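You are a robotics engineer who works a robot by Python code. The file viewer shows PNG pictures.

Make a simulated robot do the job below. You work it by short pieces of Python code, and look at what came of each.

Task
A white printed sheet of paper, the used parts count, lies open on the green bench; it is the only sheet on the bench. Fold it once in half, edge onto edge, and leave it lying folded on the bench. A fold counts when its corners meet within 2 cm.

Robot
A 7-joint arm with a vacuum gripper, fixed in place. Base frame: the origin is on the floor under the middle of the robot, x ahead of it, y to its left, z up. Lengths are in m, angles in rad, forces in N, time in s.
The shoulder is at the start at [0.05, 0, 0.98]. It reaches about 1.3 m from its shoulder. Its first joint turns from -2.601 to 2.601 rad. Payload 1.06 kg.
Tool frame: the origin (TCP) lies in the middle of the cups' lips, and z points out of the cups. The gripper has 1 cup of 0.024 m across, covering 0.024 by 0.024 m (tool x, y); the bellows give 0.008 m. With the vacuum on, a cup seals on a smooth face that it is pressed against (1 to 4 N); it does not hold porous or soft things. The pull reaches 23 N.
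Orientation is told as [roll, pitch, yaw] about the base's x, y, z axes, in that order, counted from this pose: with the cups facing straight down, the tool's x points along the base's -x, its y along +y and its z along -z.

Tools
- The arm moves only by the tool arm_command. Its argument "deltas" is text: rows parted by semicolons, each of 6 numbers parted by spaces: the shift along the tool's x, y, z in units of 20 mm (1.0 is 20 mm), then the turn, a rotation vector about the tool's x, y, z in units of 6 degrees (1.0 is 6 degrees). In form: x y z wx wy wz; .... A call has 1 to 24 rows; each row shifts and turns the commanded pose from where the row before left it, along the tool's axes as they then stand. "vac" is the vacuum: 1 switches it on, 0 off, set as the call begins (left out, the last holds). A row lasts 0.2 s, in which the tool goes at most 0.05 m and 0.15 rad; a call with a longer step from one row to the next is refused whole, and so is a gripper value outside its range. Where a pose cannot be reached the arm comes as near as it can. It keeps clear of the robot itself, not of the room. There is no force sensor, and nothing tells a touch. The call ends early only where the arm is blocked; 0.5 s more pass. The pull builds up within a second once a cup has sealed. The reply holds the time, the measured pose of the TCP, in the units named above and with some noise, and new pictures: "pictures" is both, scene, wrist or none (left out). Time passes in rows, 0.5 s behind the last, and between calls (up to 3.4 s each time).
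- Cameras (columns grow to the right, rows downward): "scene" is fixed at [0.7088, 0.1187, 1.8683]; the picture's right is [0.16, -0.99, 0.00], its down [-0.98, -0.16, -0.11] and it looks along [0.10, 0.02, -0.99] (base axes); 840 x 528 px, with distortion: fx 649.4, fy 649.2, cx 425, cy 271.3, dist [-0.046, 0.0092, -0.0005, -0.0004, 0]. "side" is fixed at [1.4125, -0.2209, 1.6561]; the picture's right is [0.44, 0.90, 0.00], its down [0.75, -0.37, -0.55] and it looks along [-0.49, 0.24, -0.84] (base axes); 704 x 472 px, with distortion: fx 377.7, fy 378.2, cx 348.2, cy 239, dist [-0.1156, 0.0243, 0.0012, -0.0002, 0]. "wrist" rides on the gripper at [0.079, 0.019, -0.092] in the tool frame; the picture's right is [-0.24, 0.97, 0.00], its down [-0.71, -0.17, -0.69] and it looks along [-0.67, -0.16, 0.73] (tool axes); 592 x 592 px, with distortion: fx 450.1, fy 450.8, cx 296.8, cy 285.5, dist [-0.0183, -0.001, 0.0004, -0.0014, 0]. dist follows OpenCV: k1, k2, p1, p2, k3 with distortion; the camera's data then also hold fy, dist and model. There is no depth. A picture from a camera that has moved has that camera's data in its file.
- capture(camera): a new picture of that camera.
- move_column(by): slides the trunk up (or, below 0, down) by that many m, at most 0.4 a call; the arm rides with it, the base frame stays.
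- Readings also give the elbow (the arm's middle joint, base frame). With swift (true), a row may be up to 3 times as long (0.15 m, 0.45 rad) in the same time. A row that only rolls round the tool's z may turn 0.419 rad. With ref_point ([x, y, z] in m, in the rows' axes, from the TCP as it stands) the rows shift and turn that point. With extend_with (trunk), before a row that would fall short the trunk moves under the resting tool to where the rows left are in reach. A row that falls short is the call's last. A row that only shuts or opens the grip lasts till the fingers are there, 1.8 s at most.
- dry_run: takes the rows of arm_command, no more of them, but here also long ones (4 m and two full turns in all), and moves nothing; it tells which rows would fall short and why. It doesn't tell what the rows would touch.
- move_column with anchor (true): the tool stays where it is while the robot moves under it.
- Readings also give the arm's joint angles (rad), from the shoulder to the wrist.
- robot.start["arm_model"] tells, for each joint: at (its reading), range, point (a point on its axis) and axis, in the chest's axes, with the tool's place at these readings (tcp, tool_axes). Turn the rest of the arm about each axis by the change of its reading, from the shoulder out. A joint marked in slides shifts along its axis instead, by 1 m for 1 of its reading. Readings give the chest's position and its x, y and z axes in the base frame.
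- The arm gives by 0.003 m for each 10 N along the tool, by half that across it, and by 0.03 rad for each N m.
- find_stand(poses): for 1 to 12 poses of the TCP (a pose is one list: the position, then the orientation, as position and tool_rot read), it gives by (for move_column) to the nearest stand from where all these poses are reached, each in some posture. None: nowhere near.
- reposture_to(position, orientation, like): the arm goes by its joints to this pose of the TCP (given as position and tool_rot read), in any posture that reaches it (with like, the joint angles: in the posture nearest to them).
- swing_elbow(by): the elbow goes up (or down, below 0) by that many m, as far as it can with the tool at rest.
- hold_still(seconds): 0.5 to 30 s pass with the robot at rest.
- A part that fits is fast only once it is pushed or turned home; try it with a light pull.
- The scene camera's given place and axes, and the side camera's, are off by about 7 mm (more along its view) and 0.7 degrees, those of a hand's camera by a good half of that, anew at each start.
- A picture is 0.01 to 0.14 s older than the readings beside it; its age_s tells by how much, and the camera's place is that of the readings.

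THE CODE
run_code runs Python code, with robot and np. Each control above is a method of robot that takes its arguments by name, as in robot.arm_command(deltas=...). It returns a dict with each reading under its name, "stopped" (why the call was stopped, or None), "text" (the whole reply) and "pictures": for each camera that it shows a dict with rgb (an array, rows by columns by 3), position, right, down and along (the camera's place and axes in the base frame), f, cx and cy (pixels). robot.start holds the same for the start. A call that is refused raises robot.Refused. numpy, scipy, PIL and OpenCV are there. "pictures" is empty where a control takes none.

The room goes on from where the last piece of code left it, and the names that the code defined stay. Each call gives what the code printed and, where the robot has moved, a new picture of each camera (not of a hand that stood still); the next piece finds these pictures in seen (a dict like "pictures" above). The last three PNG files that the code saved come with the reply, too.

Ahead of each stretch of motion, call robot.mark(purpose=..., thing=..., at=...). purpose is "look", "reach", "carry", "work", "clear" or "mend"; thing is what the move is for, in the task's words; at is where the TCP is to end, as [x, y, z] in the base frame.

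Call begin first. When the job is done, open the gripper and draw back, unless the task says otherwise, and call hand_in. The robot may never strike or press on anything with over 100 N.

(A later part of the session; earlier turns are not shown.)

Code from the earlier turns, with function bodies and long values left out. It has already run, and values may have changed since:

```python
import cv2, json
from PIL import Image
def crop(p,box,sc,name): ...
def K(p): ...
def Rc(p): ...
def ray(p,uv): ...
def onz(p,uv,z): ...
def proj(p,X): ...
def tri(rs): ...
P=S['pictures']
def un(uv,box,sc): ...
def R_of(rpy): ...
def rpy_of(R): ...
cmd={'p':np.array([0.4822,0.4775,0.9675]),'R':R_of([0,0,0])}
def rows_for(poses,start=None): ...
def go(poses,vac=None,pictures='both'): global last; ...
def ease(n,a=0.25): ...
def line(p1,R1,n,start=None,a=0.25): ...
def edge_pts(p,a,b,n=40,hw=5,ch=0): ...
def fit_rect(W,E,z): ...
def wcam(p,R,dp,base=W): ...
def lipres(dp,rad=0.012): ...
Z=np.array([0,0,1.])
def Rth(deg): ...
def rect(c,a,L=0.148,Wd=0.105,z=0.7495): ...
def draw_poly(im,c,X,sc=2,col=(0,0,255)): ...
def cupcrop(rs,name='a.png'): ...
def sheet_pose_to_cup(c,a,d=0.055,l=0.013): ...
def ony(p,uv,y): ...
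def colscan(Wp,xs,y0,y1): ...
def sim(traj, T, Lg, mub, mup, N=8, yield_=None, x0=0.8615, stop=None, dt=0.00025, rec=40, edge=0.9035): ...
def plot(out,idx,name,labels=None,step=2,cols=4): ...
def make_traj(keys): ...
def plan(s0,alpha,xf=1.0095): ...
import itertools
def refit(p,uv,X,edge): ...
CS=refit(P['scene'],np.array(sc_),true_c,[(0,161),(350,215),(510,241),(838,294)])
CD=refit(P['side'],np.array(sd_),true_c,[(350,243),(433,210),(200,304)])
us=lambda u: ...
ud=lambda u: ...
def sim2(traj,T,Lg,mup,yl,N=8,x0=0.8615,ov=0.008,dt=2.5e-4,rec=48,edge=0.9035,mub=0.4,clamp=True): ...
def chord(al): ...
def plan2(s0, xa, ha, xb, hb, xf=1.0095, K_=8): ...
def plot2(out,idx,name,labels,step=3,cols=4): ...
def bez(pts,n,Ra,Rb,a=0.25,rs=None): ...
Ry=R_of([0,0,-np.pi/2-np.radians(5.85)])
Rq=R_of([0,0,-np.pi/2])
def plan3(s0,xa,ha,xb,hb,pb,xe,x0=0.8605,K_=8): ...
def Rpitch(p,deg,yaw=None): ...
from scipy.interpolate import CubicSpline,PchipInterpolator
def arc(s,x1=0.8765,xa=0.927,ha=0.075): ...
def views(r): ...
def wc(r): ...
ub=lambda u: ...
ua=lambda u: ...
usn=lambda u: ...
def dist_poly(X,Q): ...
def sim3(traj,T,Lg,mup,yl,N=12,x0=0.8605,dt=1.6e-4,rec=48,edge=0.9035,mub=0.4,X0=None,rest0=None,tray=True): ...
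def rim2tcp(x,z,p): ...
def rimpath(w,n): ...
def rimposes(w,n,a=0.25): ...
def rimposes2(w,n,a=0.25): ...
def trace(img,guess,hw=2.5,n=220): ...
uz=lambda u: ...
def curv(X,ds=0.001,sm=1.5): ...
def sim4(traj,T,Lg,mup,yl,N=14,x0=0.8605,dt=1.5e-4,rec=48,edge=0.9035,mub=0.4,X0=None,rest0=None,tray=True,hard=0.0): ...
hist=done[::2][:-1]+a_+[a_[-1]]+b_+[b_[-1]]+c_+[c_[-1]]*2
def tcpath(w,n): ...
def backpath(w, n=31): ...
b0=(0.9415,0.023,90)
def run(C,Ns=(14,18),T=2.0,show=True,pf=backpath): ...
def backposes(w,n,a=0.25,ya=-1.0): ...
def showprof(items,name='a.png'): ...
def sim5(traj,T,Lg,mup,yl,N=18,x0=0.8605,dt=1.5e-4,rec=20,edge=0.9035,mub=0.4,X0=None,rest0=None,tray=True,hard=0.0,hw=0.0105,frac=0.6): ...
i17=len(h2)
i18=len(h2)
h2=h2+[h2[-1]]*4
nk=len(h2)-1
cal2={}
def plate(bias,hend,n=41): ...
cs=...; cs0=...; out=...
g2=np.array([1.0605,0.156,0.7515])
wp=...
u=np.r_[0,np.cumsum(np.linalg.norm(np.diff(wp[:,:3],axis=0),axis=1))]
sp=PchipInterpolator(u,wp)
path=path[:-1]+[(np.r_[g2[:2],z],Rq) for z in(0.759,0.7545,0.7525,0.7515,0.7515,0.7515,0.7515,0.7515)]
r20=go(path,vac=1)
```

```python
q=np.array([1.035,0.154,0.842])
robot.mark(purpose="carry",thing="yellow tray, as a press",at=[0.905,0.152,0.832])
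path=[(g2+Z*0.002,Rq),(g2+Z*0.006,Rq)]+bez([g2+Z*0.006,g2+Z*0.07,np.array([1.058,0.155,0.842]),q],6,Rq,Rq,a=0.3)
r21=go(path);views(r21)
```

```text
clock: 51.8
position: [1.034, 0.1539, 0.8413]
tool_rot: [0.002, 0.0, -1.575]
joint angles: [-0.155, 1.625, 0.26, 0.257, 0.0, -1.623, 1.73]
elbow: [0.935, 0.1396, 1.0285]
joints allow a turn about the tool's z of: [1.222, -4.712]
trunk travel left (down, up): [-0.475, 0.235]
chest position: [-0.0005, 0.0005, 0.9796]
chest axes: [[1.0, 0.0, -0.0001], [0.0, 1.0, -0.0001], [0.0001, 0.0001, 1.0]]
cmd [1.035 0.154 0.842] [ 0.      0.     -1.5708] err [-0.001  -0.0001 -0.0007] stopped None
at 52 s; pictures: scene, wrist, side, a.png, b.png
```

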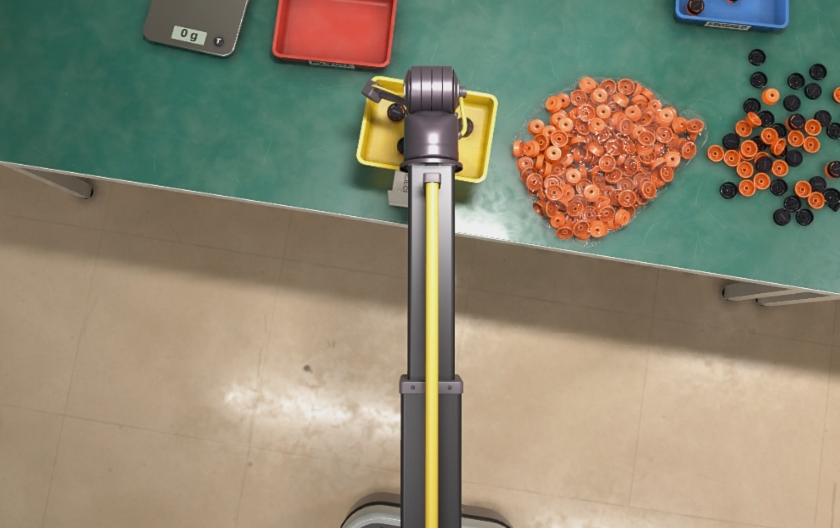

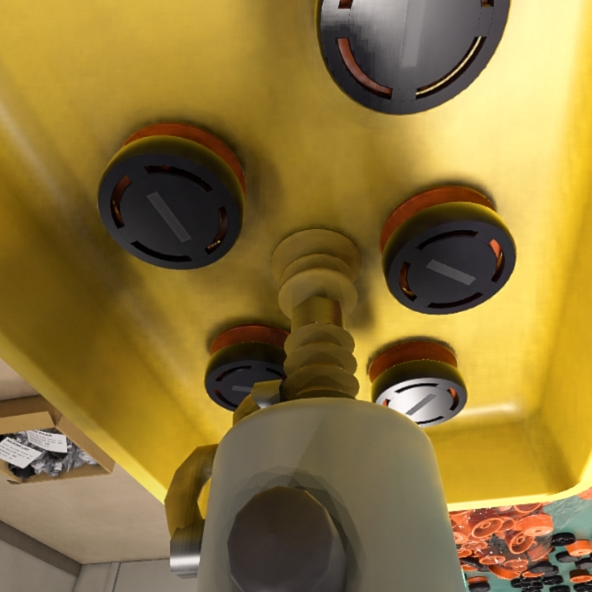

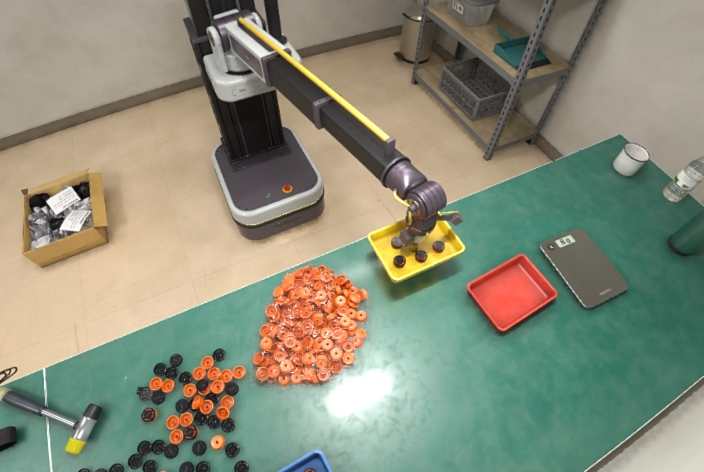

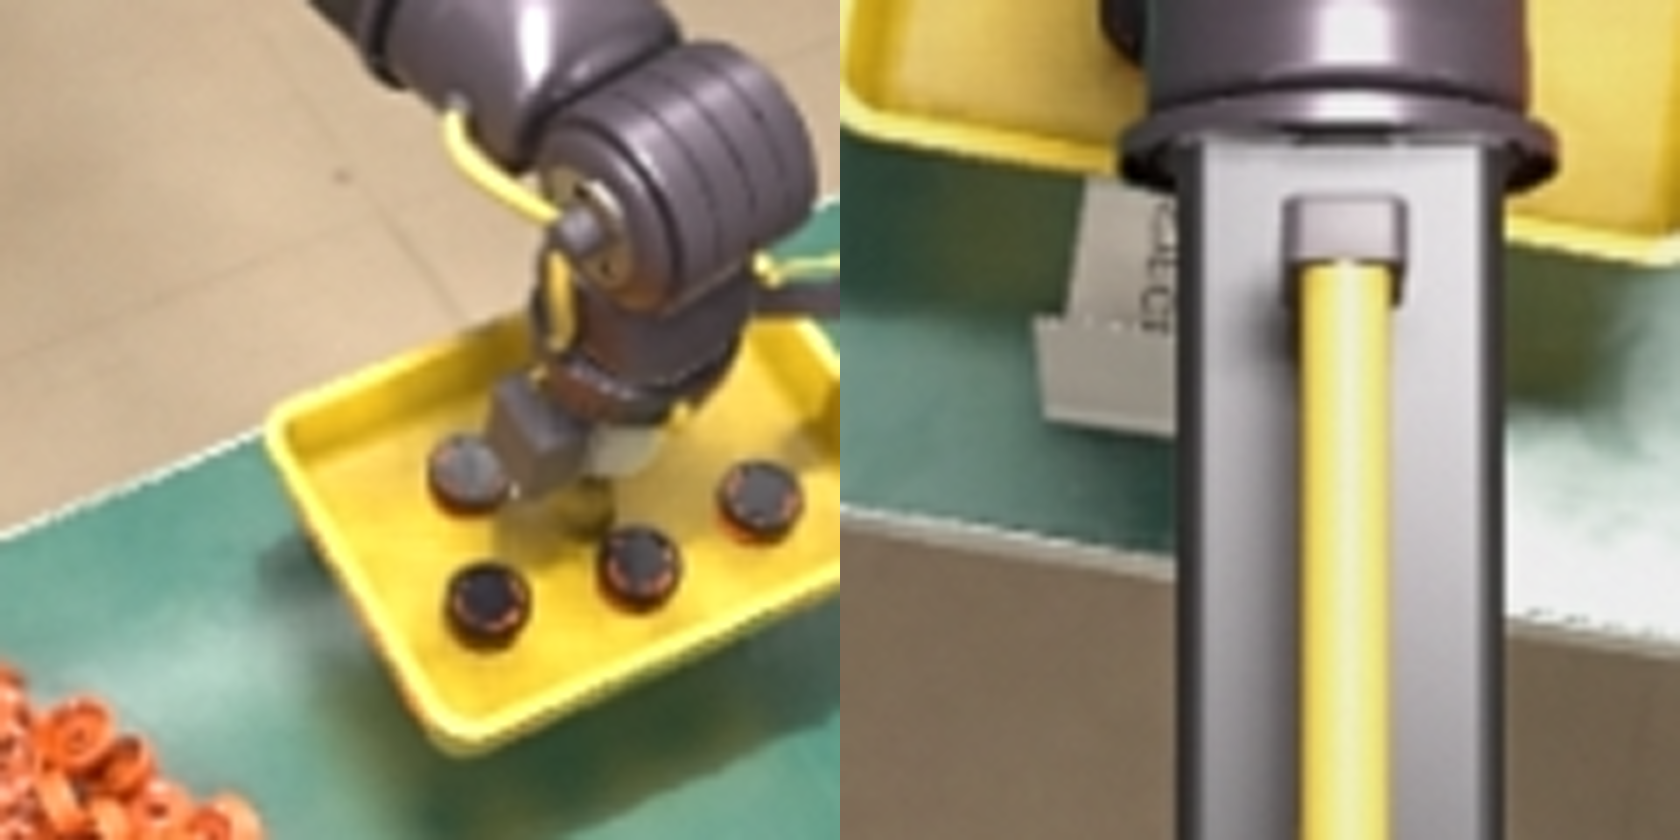

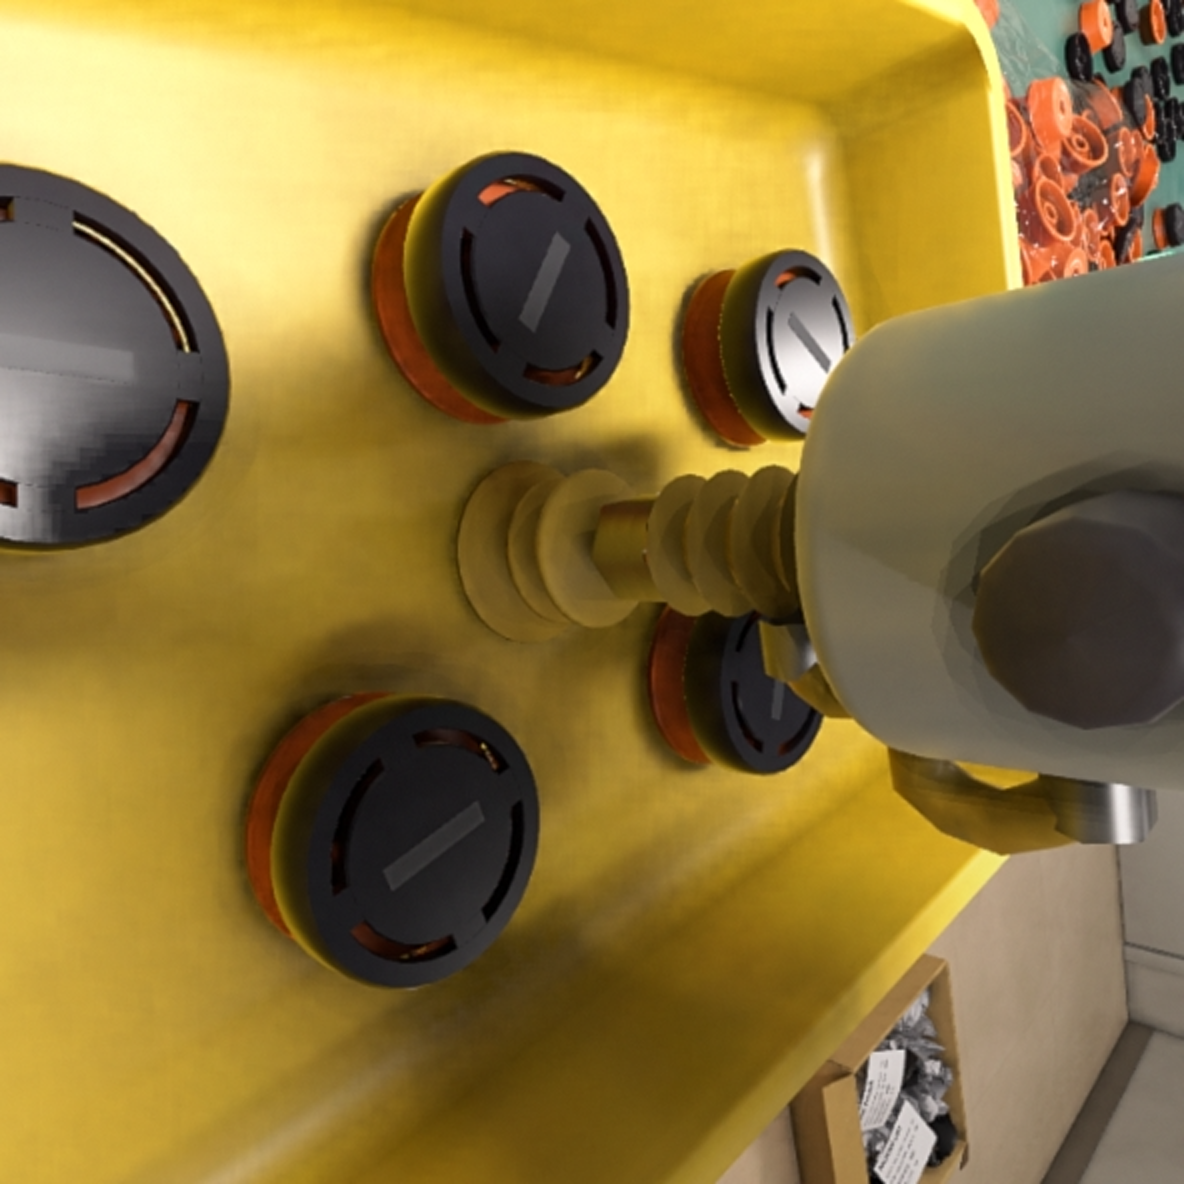

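```python
print(onz(CS,usn((1035,318)),0.821),onz(CS,usn((1043,418)),0.756))
def arcw(b1,b2):
    # (forward shift, gap) of the tray's bottom
    o=[(-0.008,0.075)]
    for a in(84,76,66,55,44,33,22):
        o.append((0.068*(np.cos(np.radians(a))-np.cos(np.radians(86)))+b1*(86-a)/64,0.004+0.067*np.sin(np.radians(a))))
    x=o[-1][0]
    for h in(0.022,0.016,0.011,0.007,0.004,0.002,0.0006): o.append((x+0.004*min(1,(0.029-h)/0.015)+b2*(0.029-h)/0.0284,h))
    return o
def plate2(b1,b2):
    o=[(0.912+x,z,np.pi/2) for x,z in arcw(b1,b2)];x=o[-1][0]
    return o+[(x,z,np.pi/2) for z in(0.0006,0.004,0.012,0.03,0.06,0.08,0.08)]
for N in(18,22):
    cs0,o0=cal2[N];par=[i for i,cc in enumerate(cs0) if (cc[2],cc[3]) in((55,0.08),(55,0.2),(65,0))]
    cs=list(itertools.product(par,[(0.004,0.004),(0.006,0.012),(0.008,0.024)],[(0.7,0.3),(0.7,0.6),(0.35,0.4)]));ii=[c_[0] for c_ in cs];A=np.array([cs0[i] for i in ii])
    tr=make_traj(np.array([plate2(*c_[1]) for c_ in cs]))
    out=sim5(lambda t:tr(t,4.2),4.2,A[:,0],np.array([c_[2][0] for c_ in cs]),A[:,2],N=N,rec=21,hard=A[:,3],X0=o0[-1][1][ii],rest0=o0[-1][6][ii],tray=False,hw=0.065,mub=np.array([c_[2][1] for c_ in cs]))
    for i,c_ in enumerate(cs):
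        X=out[-1][1][i];Xp=out[15][1][i];print(N,cs0[c_[0]][2:],c_[1:],'pressed',((Xp[0]-Xp[-1])*1000).round()[0],'far',X[-1,0].round(3),np.degrees(out[-1][6][i,N//2-4:N//2+3]).round().astype(int),np.degrees(out[-1][6][i].sum()).round())
```

```text
[0.9421 0.2049 0.821 ] [0.9318 0.2044 0.756 ]
18 (55, 0.08) ((0.004, 0.004), (0.7, 0.3)) pressed -1.0 far 1.011 [  0  16  37 129   9   0   0] 190.0
18 (55, 0.08) ((0.004, 0.004), (0.7, 0.6)) pressed -1.0 far 1.011 [  0  16  37 129   9   0   0] 191.0
18 (55, 0.08) ((0.004, 0.004), (0.35, 0.4)) pressed -1.0 far 1.009 [  0  16  37 129   9   0   0] 190.0
18 (55, 0.08) ((0.006, 0.012), (0.7, 0.3)) pressed -0.0 far 1.019 [  0  16  37 130   9   0   0] 192.0
18 (55, 0.08) ((0.006, 0.012), (0.7, 0.6)) pressed 0.0 far 1.017 [  0  16  37 130   9   0   0] 192.0
18 (55, 0.08) ((0.006, 0.012), (0.35, 0.4)) pressed -0.0 far 1.011 [  0  16  37 130   9   0   0] 192.0
18 (55, 0.08) ((0.008, 0.024), (0.7, 0.3)) pressed -0.0 far 1.03 [  0  16  37 130   9   0   0] 192.0
18 (55, 0.08) ((0.008, 0.024), (0.7, 0.6)) pressed 0.0 far 1.024 [  0  16  37 130  15   0   0] 199.0
18 (55, 0.08) ((0.008, 0.024), (0.35, 0.4)) pressed -0.0 far 1.012 [  0  16  37 130   9   0   0] 192.0
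18 (55, 0.2) ((0.004, 0.004), (0.7, 0.3)) pressed -1.0 far 1.006 [  0  18  28 116  10   0   0] 171.0
18 (55, 0.2) ((0.004, 0.004), (0.7, 0.6)) pressed -1.0 far 1.007 [  0  18  28 115  10   0   0] 170.0
18 (55, 0.2) ((0.004, 0.004), (0.35, 0.4)) pressed -1.0 far 1.008 [  0  18  27 115  10   0   0] 170.0
18 (55, 0.2) ((0.006, 0.012), (0.7, 0.3)) pressed 0.0 far 1.016 [  0  18  27 117  10   0   0] 172.0
18 (55, 0.2) ((0.006, 0.012), (0.7, 0.6)) pressed 0.0 far 1.015 [  0  18  27 117  10   0   0] 172.0
18 (55, 0.2) ((0.006, 0.012), (0.35, 0.4)) pressed 0.0 far 1.012 [  0  18  27 117  10   0   0] 172.0
18 (55, 0.2) ((0.008, 0.024), (0.7, 0.3)) pressed 0.0 far 1.029 [  0  18  27 117  10   0   0] 172.0
18 (55, 0.2) ((0.008, 0.024), (0.7, 0.6)) pressed 16.0 far 1.014 [  0  18  12  41 116   0   0] 187.0
18 (55, 0.2) ((0.008, 0.024), (0.35, 0.4)) pressed 0.0 far 1.012 [  0  18  27 117  10   0   0] 172.0
18 (65, 0) ((0.004, 0.004), (0.7, 0.3)) pressed -1.0 far 1.008 [  0   0  46 133   0   0   0] 180.0
18 (65, 0) ((0.004, 0.004), (0.7, 0.6)) pressed -1.0 far 1.008 [  0   0  46 132   0   0   0] 179.0
18 (65, 0) ((0.004, 0.004), (0.35, 0.4)) pressed -1.0 far 1.009 [  0   0  46 133   0   0   0] 179.0
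18 (65, 0) ((0.006, 0.012), (0.7, 0.3)) pressed -1.0 far 1.018 [  0   0  46 134   0   0   0] 180.0
18 (65, 0) ((0.006, 0.012), (0.7, 0.6)) pressed -1.0 far 1.017 [  0   0  46 135   0   0   0] 181.0
18 (65, 0) ((0.006, 0.012), (0.35, 0.4)) pressed -1.0 far 1.01 [  0   0  46 134   0   0   0] 181.0
18 (65, 0) ((0.008, 0.024), (0.7, 0.3)) pressed -0.0 far 1.031 [  0   0  46 135   0   0   0] 182.0
18 (65, 0) ((0.008, 0.024), (0.7, 0.6)) pressed -0.0 far 1.023 [  0   0  46 136   0   0   0] 182.0
18 (65, 0) ((0.008, 0.024), (0.35, 0.4)) pressed -0.0 far 1.011 [  0   0  46 135   0   0   0] 182.0
22 (55, 0.08) ((0.004, 0.004), (0.7, 0.3)) pressed -1.0 far 1.01 [  0  29  18 132  14   0   0] 192.0
22 (55, 0.08) ((0.004, 0.004), (0.7, 0.6)) pressed -1.0 far 1.01 [  0  28  18 132  14   0   0] 192.0
22 (55, 0.08) ((0.004, 0.004), (0.35, 0.4)) pressed -1.0 far 1.009 [  0  29  18 132  14   0   0] 192.0
22 (55, 0.08) ((0.006, 0.012), (0.7, 0.3)) pressed -0.0 far 1.018 [  0  28  18 132  14   0   0] 192.0
22 (55, 0.08) ((0.006, 0.012), (0.7, 0.6)) pressed 0.0 far 1.016 [  0  28  18 132  16   0   0] 194.0
22 (55, 0.08) ((0.006, 0.012), (0.35, 0.4)) pressed -0.0 far 1.012 [  0  28  18 132  14   0   0] 192.0
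22 (55, 0.08) ((0.008, 0.024), (0.7, 0.3)) pressed 0.0 far 1.029 [  0  28  18 132  14   0   0] 192.0
22 (55, 0.08) ((0.008, 0.024), (0.7, 0.6)) pressed 13.0 far 1.014 [  0  29   3  44 129   0   0] 205.0
22 (55, 0.08) ((0.008, 0.024), (0.35, 0.4)) pressed 0.0 far 1.013 [  0  28  18 132  14   0   0] 192.0
22 (55, 0.2) ((0.004, 0.004), (0.7, 0.3)) pressed -9.0 far 1.01 [ 3 24 97 53 12  0  0] 190.0
22 (55, 0.2) ((0.004, 0.004), (0.7, 0.6)) pressed -11.0 far 1.012 [  3  24 108  35  12   0   0] 183.0
22 (55, 0.2) ((0.004, 0.004), (0.35, 0.4)) pressed -3.0 far 1.008 [ 3 13 45 98 12  0  0] 172.0
22 (55, 0.2) ((0.006, 0.012), (0.7, 0.3)) pressed -0.0 far 1.011 [  3  21  18 116  12   0   0] 170.0
22 (55, 0.2) ((0.006, 0.012), (0.7, 0.6)) pressed -0.0 far 1.011 [  3  21  18 116  12   0   0] 170.0
22 (55, 0.2) ((0.006, 0.012), (0.35, 0.4)) pressed 0.0 far 1.01 [  3  21  18 116  12   0   0] 170.0
22 (55, 0.2) ((0.008, 0.024), (0.7, 0.3)) pressed 0.0 far 1.025 [  3  21  18 115  16   0   0] 174.0
22 (55, 0.2) ((0.008, 0.024), (0.7, 0.6)) pressed 13.0 far 1.013 [  3  21   8  37 112   0   0] 181.0
22 (55, 0.2) ((0.008, 0.024), (0.35, 0.4)) pressed 10.0 far 1.01 [ 3 13  5 67 88  0  0] 176.0
22 (65, 0) ((0.004, 0.004), (0.7, 0.3)) pressed -1.0 far 1.008 [  0  33  15 144   0   0   0] 192.0
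22 (65, 0) ((0.004, 0.004), (0.7, 0.6)) pressed -1.0 far 1.008 [  0  33  15 143   0   0   0] 191.0
22 (65, 0) ((0.004, 0.004), (0.35, 0.4)) pressed -1.0 far 1.009 [  0  33  15 143   0   0   0] 192.0
22 (65, 0) ((0.006, 0.012), (0.7, 0.3)) pressed -0.0 far 1.017 [  0  33  15 144   0   0   0] 192.0
22 (65, 0) ((0.006, 0.012), (0.7, 0.6)) pressed -0.0 far 1.015 [  0  33  15 145   0   0   0] 193.0
22 (65, 0) ((0.006, 0.012), (0.35, 0.4)) pressed -0.0 far 1.01 [  0  33  15 144   0   0   0] 193.0
22 (65, 0) ((0.008, 0.024), (0.7, 0.3)) pressed -0.0 far 1.029 [  0  33  15 145   0   0   0] 193.0
22 (65, 0) ((0.008, 0.024), (0.7, 0.6)) pressed 0.0 far 1.022 [  0  33  15 145   0   0   0] 193.0
22 (65, 0) ((0.008, 0.024), (0.35, 0.4)) pressed -0.0 far 1.012 [  0  33  15 145   0   0   0] 193.0
at 52 s; pictures: none, as the robot has not moved
```

```python
aw=np.array(arcw(0.005,0.010));Z0=0.7540;xs0=0.905;yt=0.152
way=np.array([[xs0+x,yt,Z0+h] for x,h in aw]);print(way)
back=bez([cmd['p'],np.array([0.96,0.153,0.846]),np.array([0.885,yt,0.842]),way[0]],7,Rq,Rq,a=0.3)
path=back+[(p,Rq) for p in way[1:13]]
robot.mark(purpose="work",thing="sheet of paper",at=[float(v) for v in way[-1]])
r22=go(path);views(r22)
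```

```text
[[0.897  0.152  0.829 ]
 [0.9075 0.152  0.8246]
 [0.9175 0.152  0.823 ]
 [0.9295 0.152  0.8192]
 [0.9417 0.152  0.8129]
 [0.9525 0.152  0.8045]
 [0.9614 0.152  0.7945]
 [0.9683 0.152  0.7831]
 [0.9726 0.152  0.776 ]
 [0.9763 0.152  0.77  ]
 [0.9786 0.152  0.765 ]
 [0.9801 0.152  0.761 ]
 [0.9811 0.152  0.758 ]
 [0.9818 0.152  0.756 ]
 [0.9823 0.152  0.7546]]
clock: 55.8
position: [0.9804, 0.1517, 0.759]
tool_rot: [0.002, 0.0, -1.575]
joint angles: [-0.162, 1.541, 0.234, 0.23, 0.0, -1.539, 1.737]
elbow: [0.8816, 0.1339, 0.9551]
joints allow a turn about the tool's z of: [1.222, -4.712]
trunk travel left (down, up): [-0.475, 0.235]
chest position: [-0.0006, 0.0005, 0.9796]
chest axes: [[1.0, 0.0, 0.0], [0.0, 1.0, -0.0001], [0.0, 0.0001, 1.0]]
cmd [0.9811 0.152  0.758 ] [ 0.      0.     -1.5708] err [-0.0007 -0.0003  0.001 ] stopped None
at 56 s; pictures: scene, wrist, side, a.png, b.png
```

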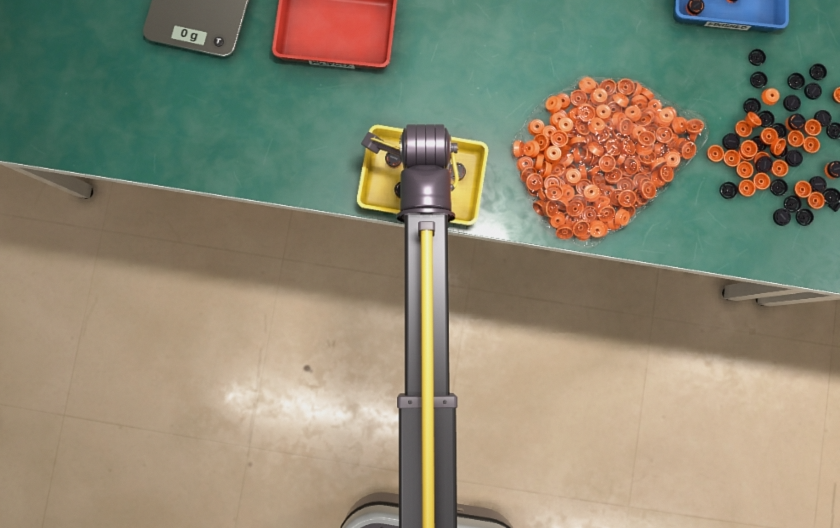

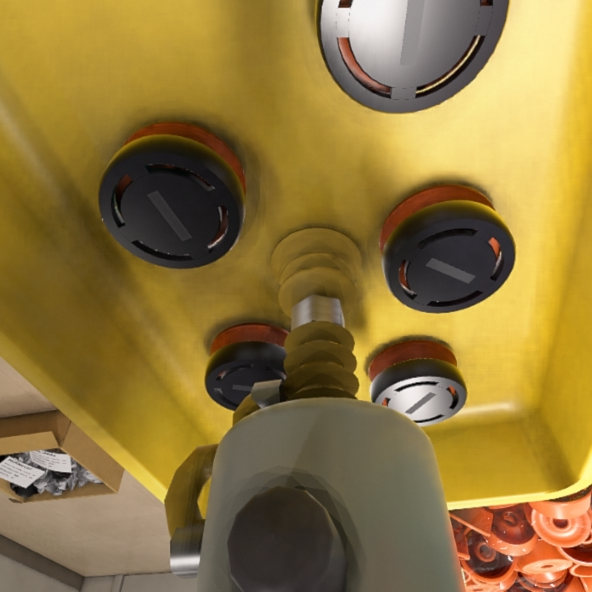

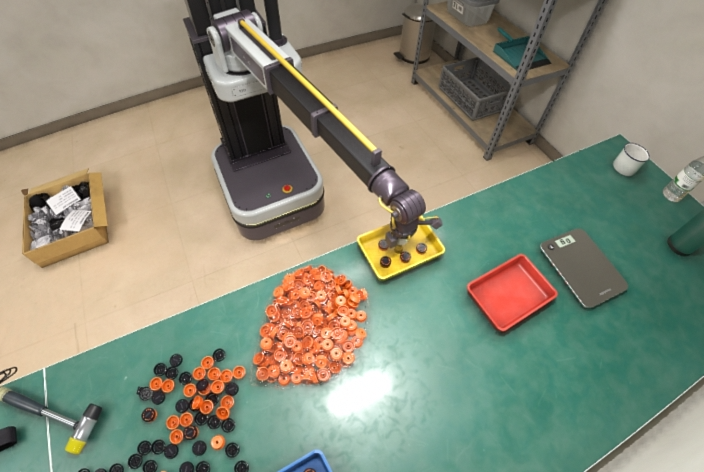

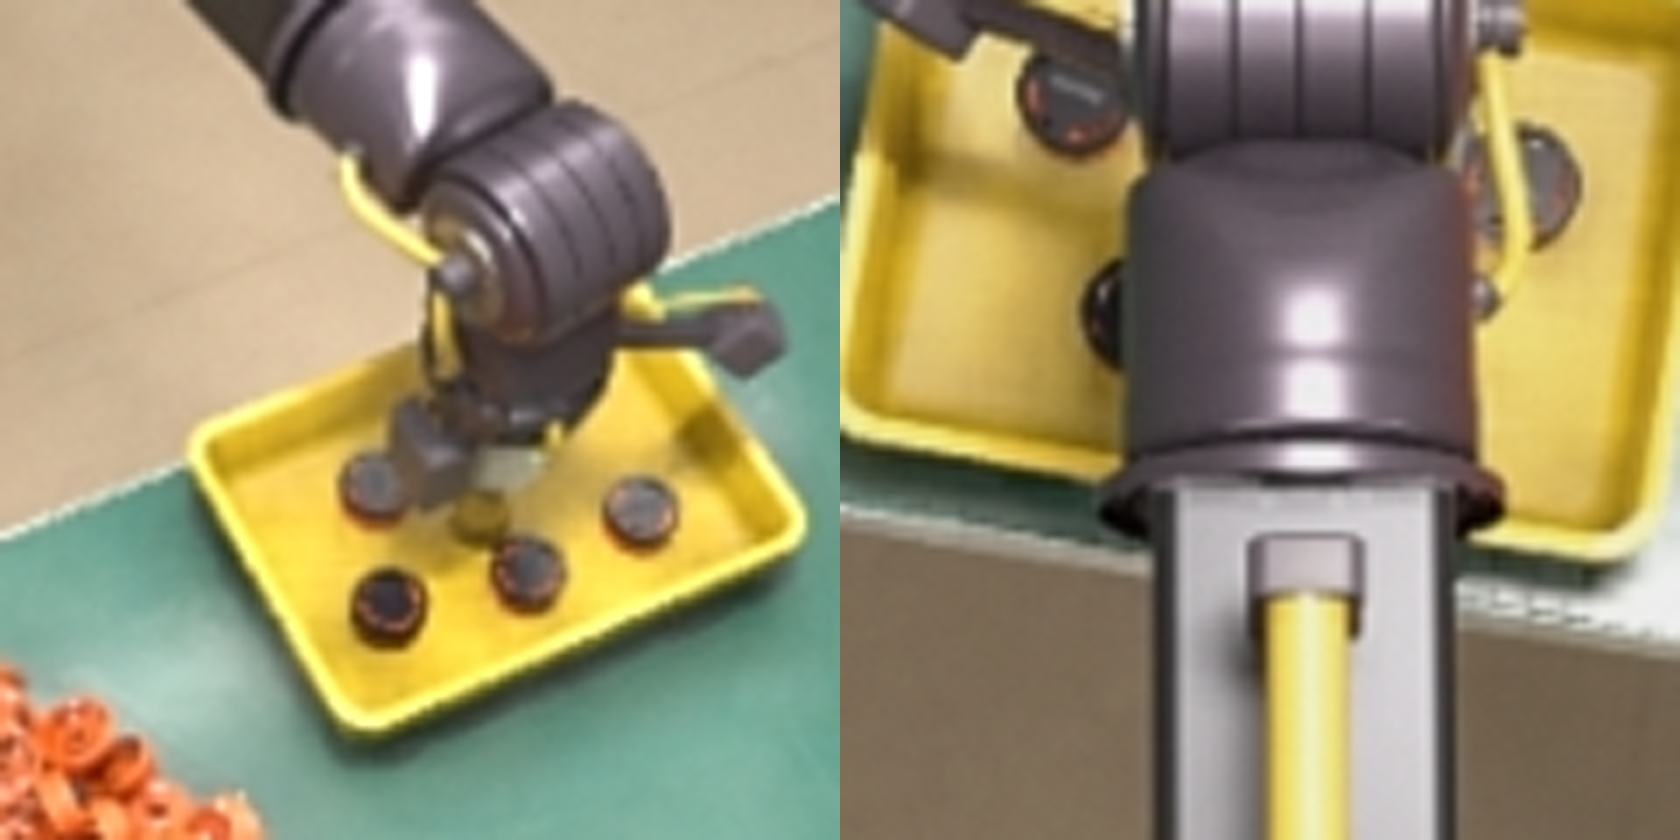

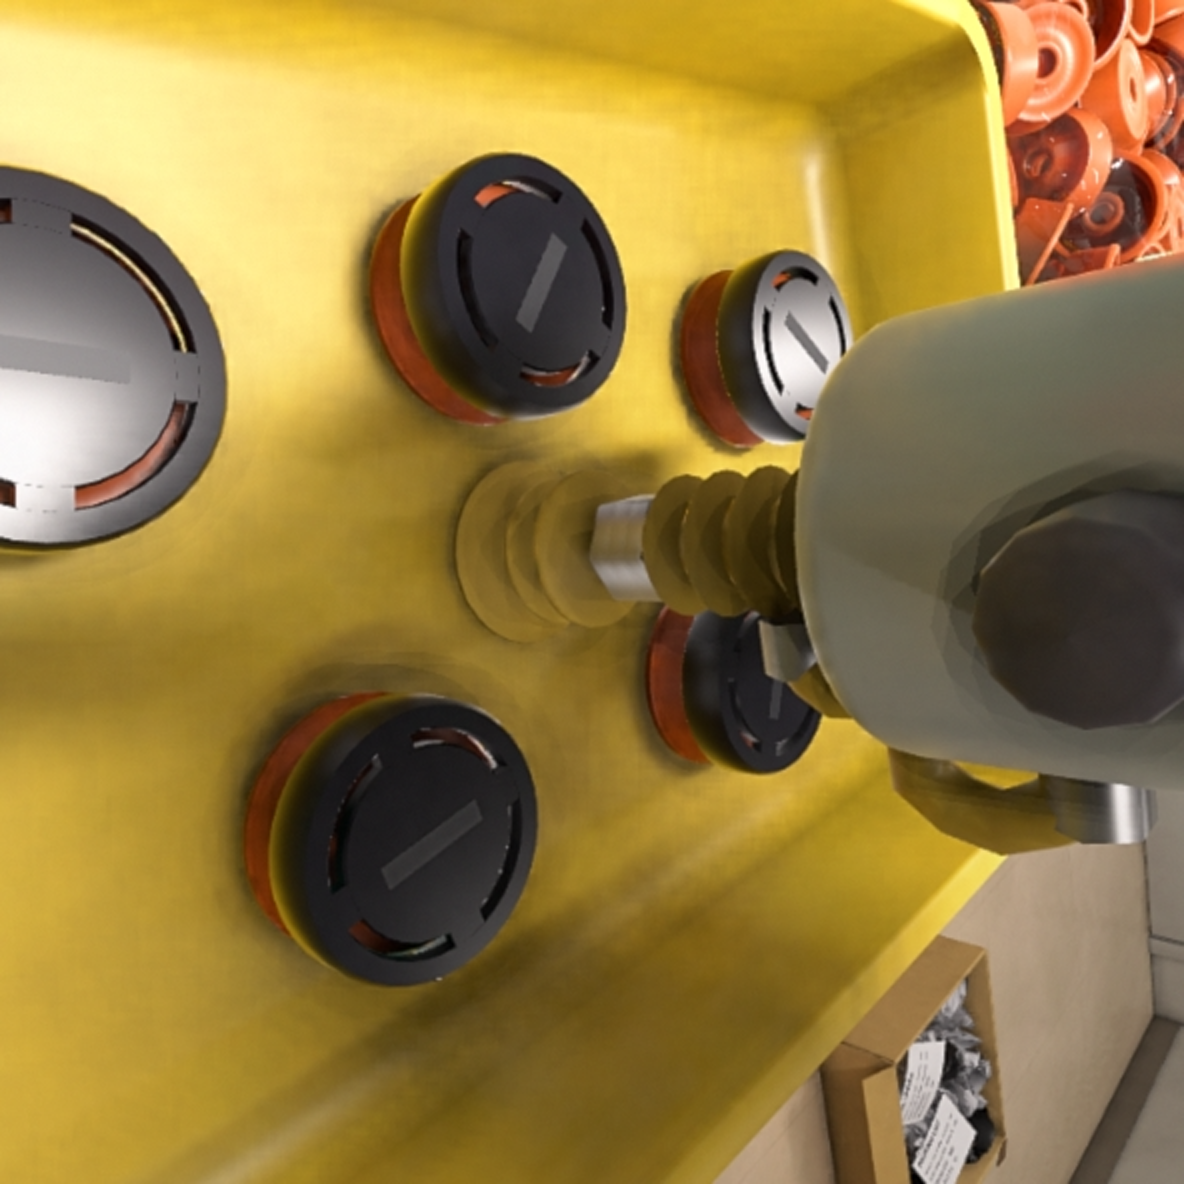

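```python
pz=[(0.9817,0.7562),(0.9821,0.7548),(0.9823,0.7536),(0.9823,0.7526),(0.9823,0.7520)]
path=[(np.array([x,yt,z]),Rq) for x,z in pz];path+=[path[-1]]*5
robot.mark(purpose="work",thing="sheet of paper",at=[float(v) for v in path[-1][0]])
r23=go(path)
```

```text
clock: 57.9
position: [0.982, 0.1518, 0.7524]
tool_rot: [0.003, 0.0, -1.575]
joint angles: [-0.161, 1.536, 0.234, 0.23, 0.0, -1.532, 1.737]
elbow: [0.8833, 0.1361, 0.9492]
joints allow a turn about the tool's z of: [1.222, -4.712]
trunk travel left (down, up): [-0.475, 0.235]
chest position: [-0.0009, 0.0004, 0.9796]
chest axes: [[1.0, 0.0, 0.0003], [0.0, 1.0, 0.0], [-0.0003, 0.0, 1.0]]
cmd [0.9823 0.152  0.752 ] [ 0.      0.     -1.5708] err [-0.0003 -0.0002  0.0004] stopped None
at 58 s; pictures: scene, wrist, side
```

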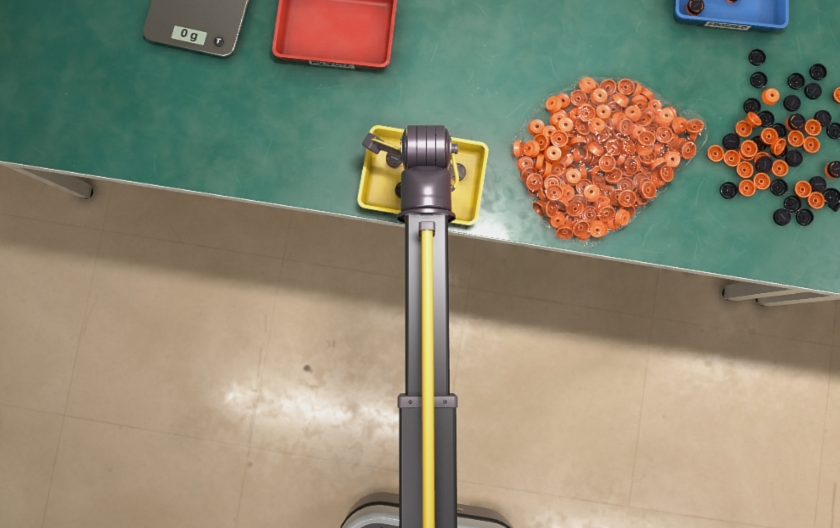

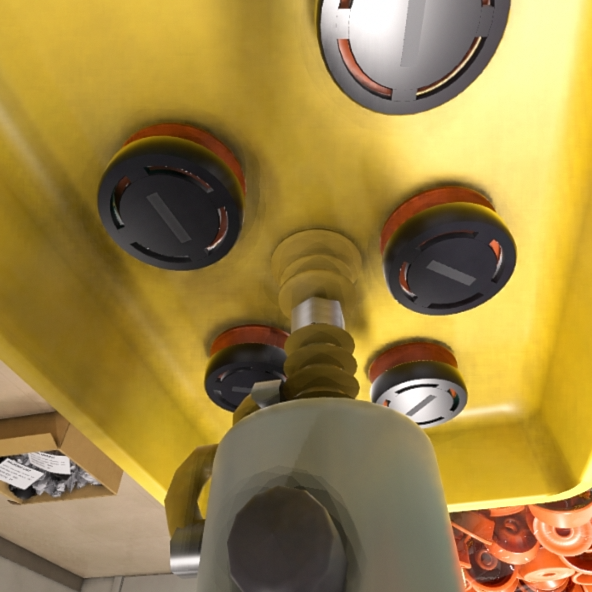

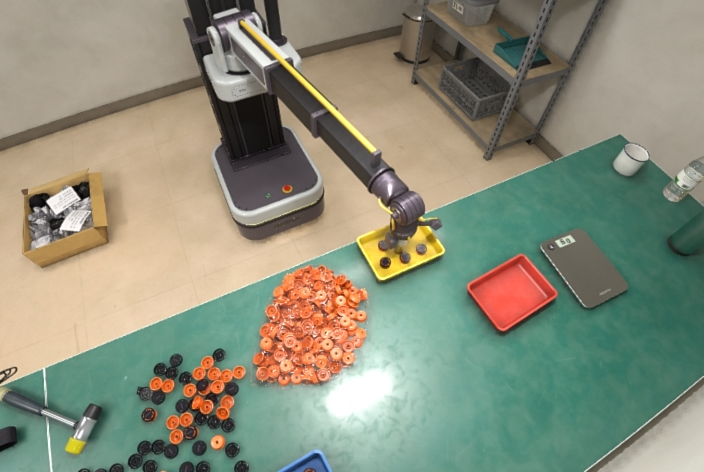

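```python
p0=np.array([0.9823,yt,0.7505]);home=np.array([1.0274,0.3672,0.7530]);above=np.r_[home[:2],0.775]
r24=go([(p0,Rq)]*3,pictures='none')
robot.mark(purpose="carry",thing="yellow tray, back to its place",at=[float(v) for v in home])
path=[(p0+Z*h,Rq) for h in(0.003,0.007,0.016)]+bez([p0+Z*0.016,p0+Z*0.095,np.array([0.995,0.22,0.835]),np.r_[home[:2],0.83],above],13,Rq,Ry,a=0.25)
print(np.array([p for p,_ in path]))
r25=go(path);views(r25)
```

```text
clock: 58.6
position: [0.9822, 0.1518, 0.7519]
tool_rot: [0.003, 0.0, -1.575]
joint angles: [-0.161, 1.534, 0.234, 0.23, 0.0, -1.532, 1.737]
elbow: [0.8833, 0.1361, 0.9492]
joints allow a turn about the tool's z of: [1.222, -4.712]
trunk travel left (down, up): [-0.475, 0.235]
chest position: [-0.001, 0.0004, 0.9797]
chest axes: [[1.0, 0.0, 0.0005], [0.0, 1.0, 0.0], [-0.0005, 0.0, 1.0]]
cmd [0.9823 0.152  0.7505] [ 0.      0.     -1.5708] err [-0.0001 -0.0002  0.0014] stopped None
[[0.9823 0.152  0.7535]
 [0.9823 0.152  0.7575]
 [0.9823 0.152  0.7665]
 [0.9823 0.1521 0.7709]
 [0.9826 0.1535 0.7838]
 [0.9842 0.1617 0.8037]
 [0.9886 0.1837 0.8204]
 [0.994  0.2106 0.827 ]
 [0.9998 0.2382 0.8285]
 [1.0056 0.2658 0.8268]
 [1.0114 0.2932 0.8227]
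 [1.0172 0.32   0.8159]
 [1.0227 0.3455 0.805 ]
 [1.0262 0.3617 0.7912]
 [1.0273 0.3668 0.7793]
 [1.0274 0.3672 0.775 ]]
clock: 62.2
position: [1.0283, 0.3676, 0.7764]
tool_rot: [0.005, 0.0, -1.67]
joint angles: [-0.36, 1.56, 0.283, 0.279, -0.002, -1.555, 2.032]
elbow: [0.9363, 0.3288, 0.971]
joints allow a turn about the tool's z of: [0.873, -4.887]
trunk travel left (down, up): [-0.475, 0.235]
chest position: [-0.0005, 0.0005, 0.9796]
chest axes: [[1.0, 0.0, -0.0001], [0.0, 1.0, -0.0001], [0.0001, 0.0001, 1.0]]
cmd [1.0274 0.3672 0.775 ] [ 0.      0.     -1.6729] err [0.0009 0.0004 0.0014] stopped None
at 62 s; pictures: scene, wrist, side, a.png, b.png
```

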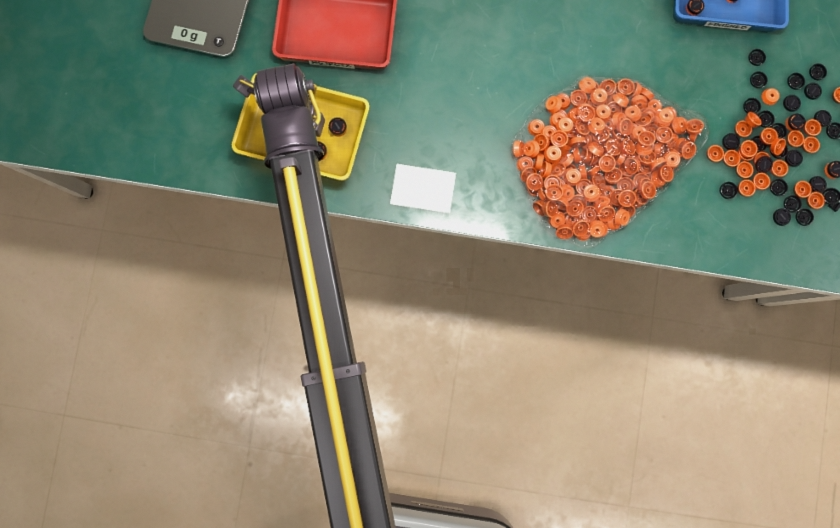

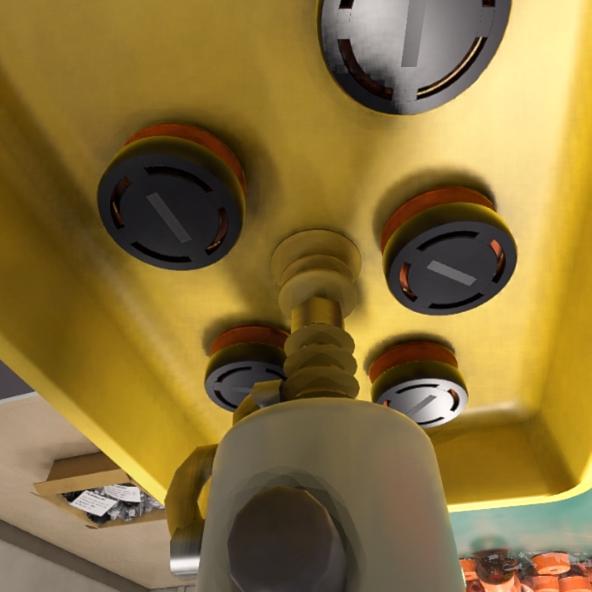

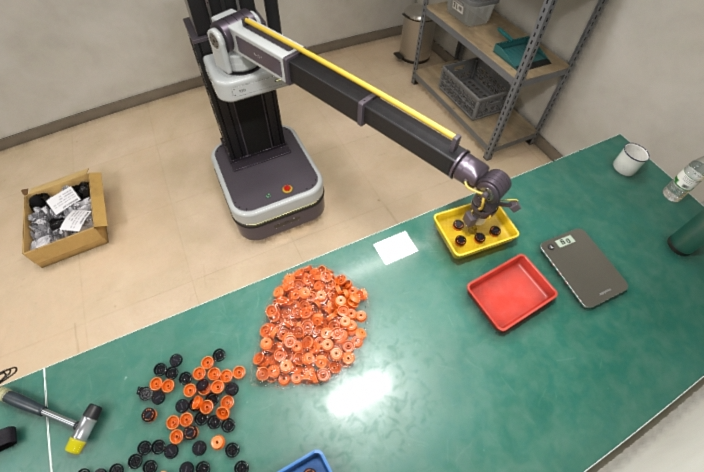

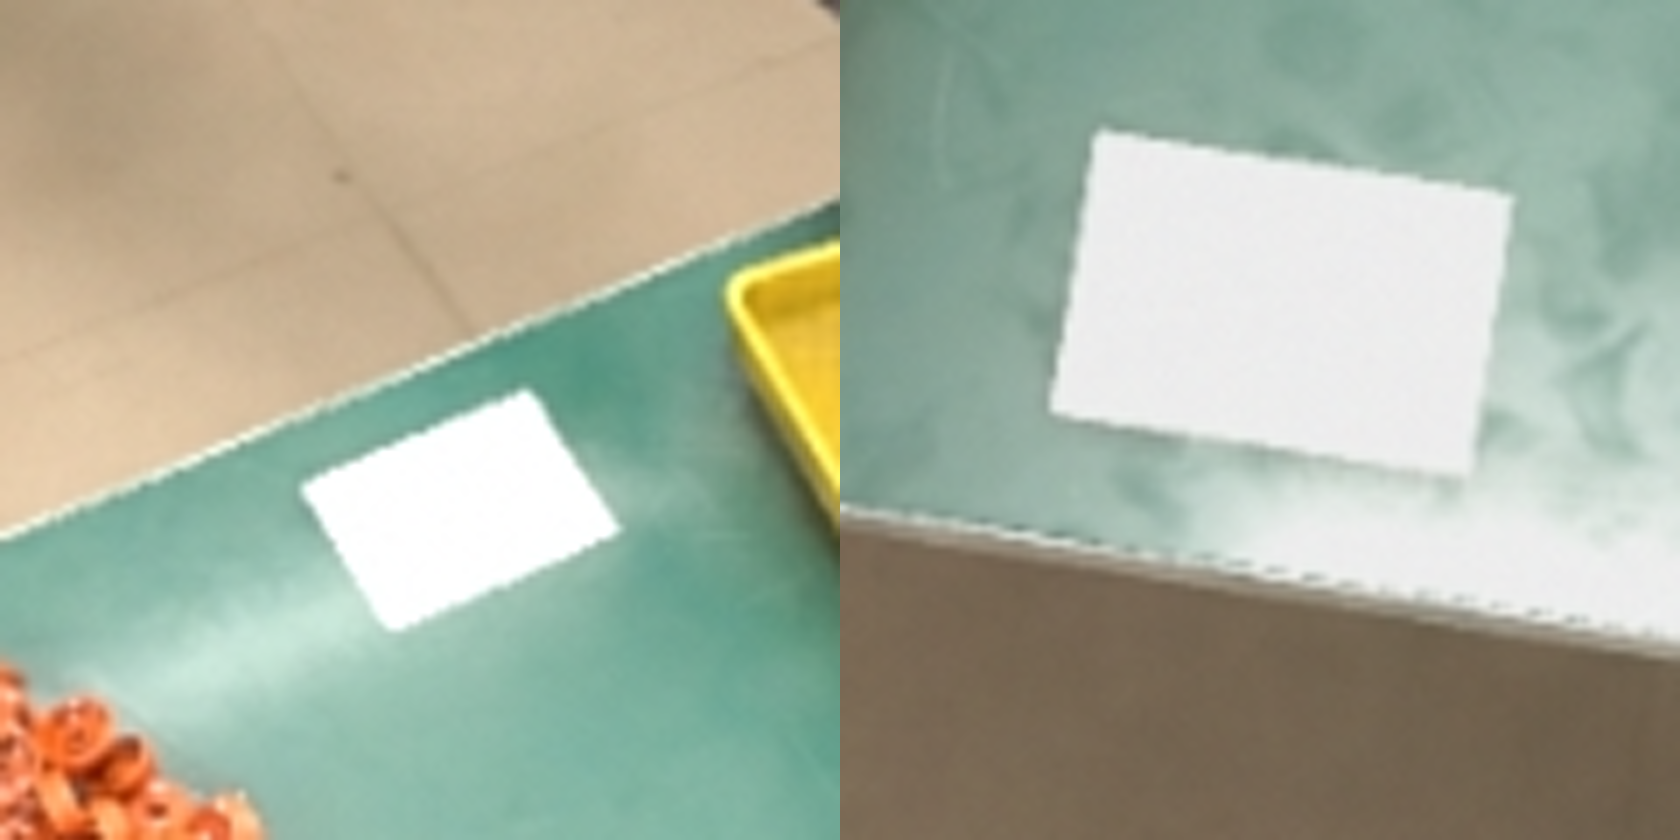

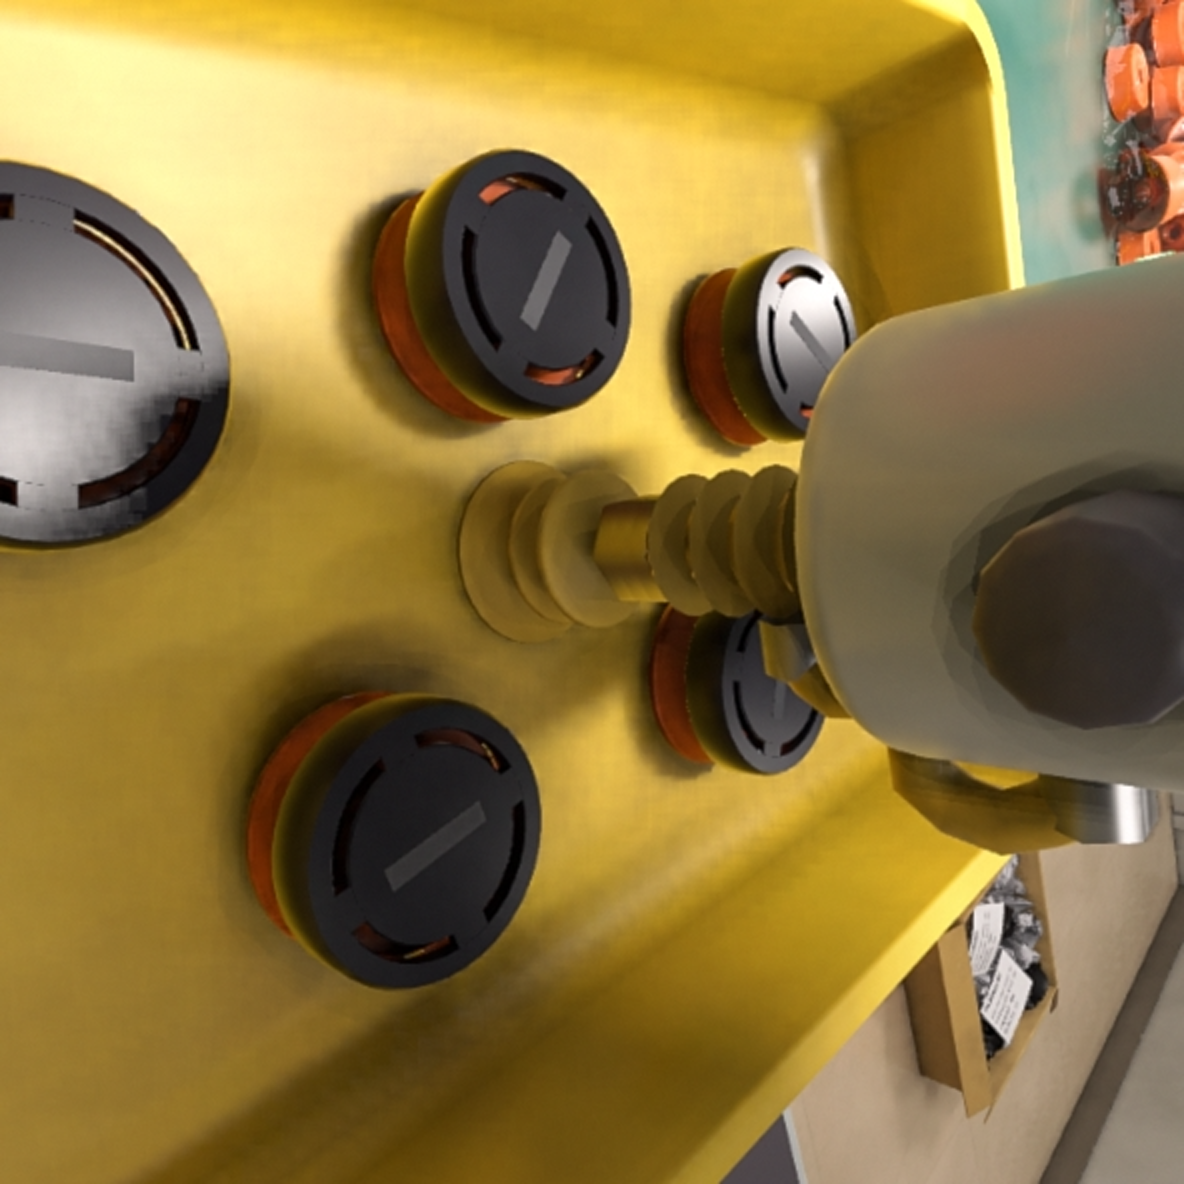

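```python
prs=[((1099,127),(623,529)),((1516,196),(391,636)),((1468,477),(298,487)),((1049,412),(529,387))]
Q=[]
for a,b in prs:
    X,er=tri([ray(CS,usn(a)),ray(CD,ua(b))]);Q.append(X);print(X,np.round(er,4),onz(CS,usn(a),0.7505),onz(CD,ua(b),0.7505))
Q=np.array(Q);print([round(np.linalg.norm(Q[i]-Q[(i+1)%4]),4) for i in range(4)])
```

```text
[1.008  0.2031 0.7526] [0.0003 0.0003] [1.0083 0.203  0.7505] [1.0072 0.2044 0.7505]
[1.0082 0.0975 0.7481] [0.0005 0.0005] [1.0074 0.0971 0.7505] [1.0095 0.0971 0.7505]
[0.9342 0.0972 0.751 ] [0.0011 0.0011] [0.9348 0.0982 0.7505] [0.9335 0.0963 0.7505]
[0.9339 0.2033 0.7546] [0. 0.] [0.9347 0.2036 0.7505] [0.9317 0.2052 0.7505]
[np.float64(0.1057), np.float64(0.0741), np.float64(0.1062), np.float64(0.0741)]
at 62 s; pictures: none, as the robot has not moved
```

```python
r26=go([(np.r_[home[:2],z],Ry) for z in(0.769,0.761,0.7555,0.7533,0.7525)],pictures='none')
p0=cmd['p'].copy();end=np.array([0.93,0.335,0.90])
robot.mark(purpose="clear",thing="yellow tray",at=[float(v) for v in end])
path=[(p0,Ry)]*3+bez([p0,p0+Z*0.10,np.array([1.0,0.36,0.885]),end],9,Ry,Ry,a=0.3)
r27=go(path,vac=0);views(r27)
d=cv2.absdiff(r27['pictures']['side']['rgb'],P['side']['rgb']);Image.fromarray(cv2.resize(np.clip(d.astype(int)*3,0,255).astype(np.uint8),None,fx=2,fy=2)).save('c.png')
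```

```text
clock: 63.5
position: [1.0269, 0.3657, 0.7529]
tool_rot: [0.005, 0.0, -1.67]
joint angles: [-0.36, 1.539, 0.283, 0.279, -0.002, -1.534, 2.03]
elbow: [0.9321, 0.3304, 0.9491]
joints allow a turn about the tool's z of: [0.873, -4.887]
trunk travel left (down, up): [-0.475, 0.235]
chest position: [-0.0006, 0.0004, 0.9797]
chest axes: [[1.0, 0.0, 0.0], [0.0, 1.0, -0.0001], [0.0, 0.0001, 1.0]]
cmd [1.0274 0.3672 0.7525] [ 0.      0.     -1.6729] err [-0.0005 -0.0015  0.0004] stopped None
clock: 66.7
position: [0.929, 0.3343, 0.9011]
tool_rot: [-0.001, -0.002, -1.671]
joint angles: [-0.365, 1.691, 0.236, 0.232, 0.0, -1.695, 2.035]
elbow: [0.8365, 0.3015, 1.0817]
joints allow a turn about the tool's z of: [0.873, -4.887]
trunk travel left (down, up): [-0.475, 0.235]
chest position: [-0.0006, 0.0005, 0.9796]
chest axes: [[1.0, 0.0, 0.0], [0.0, 1.0, -0.0001], [0.0, 0.0001, 1.0]]
cmd [0.93  0.335 0.9  ] [ 0.      0.     -1.6729] err [-0.001  -0.0007  0.0011] stopped None
at 67 s; pictures: scene, wrist, side, a.png, b.png, c.png
```

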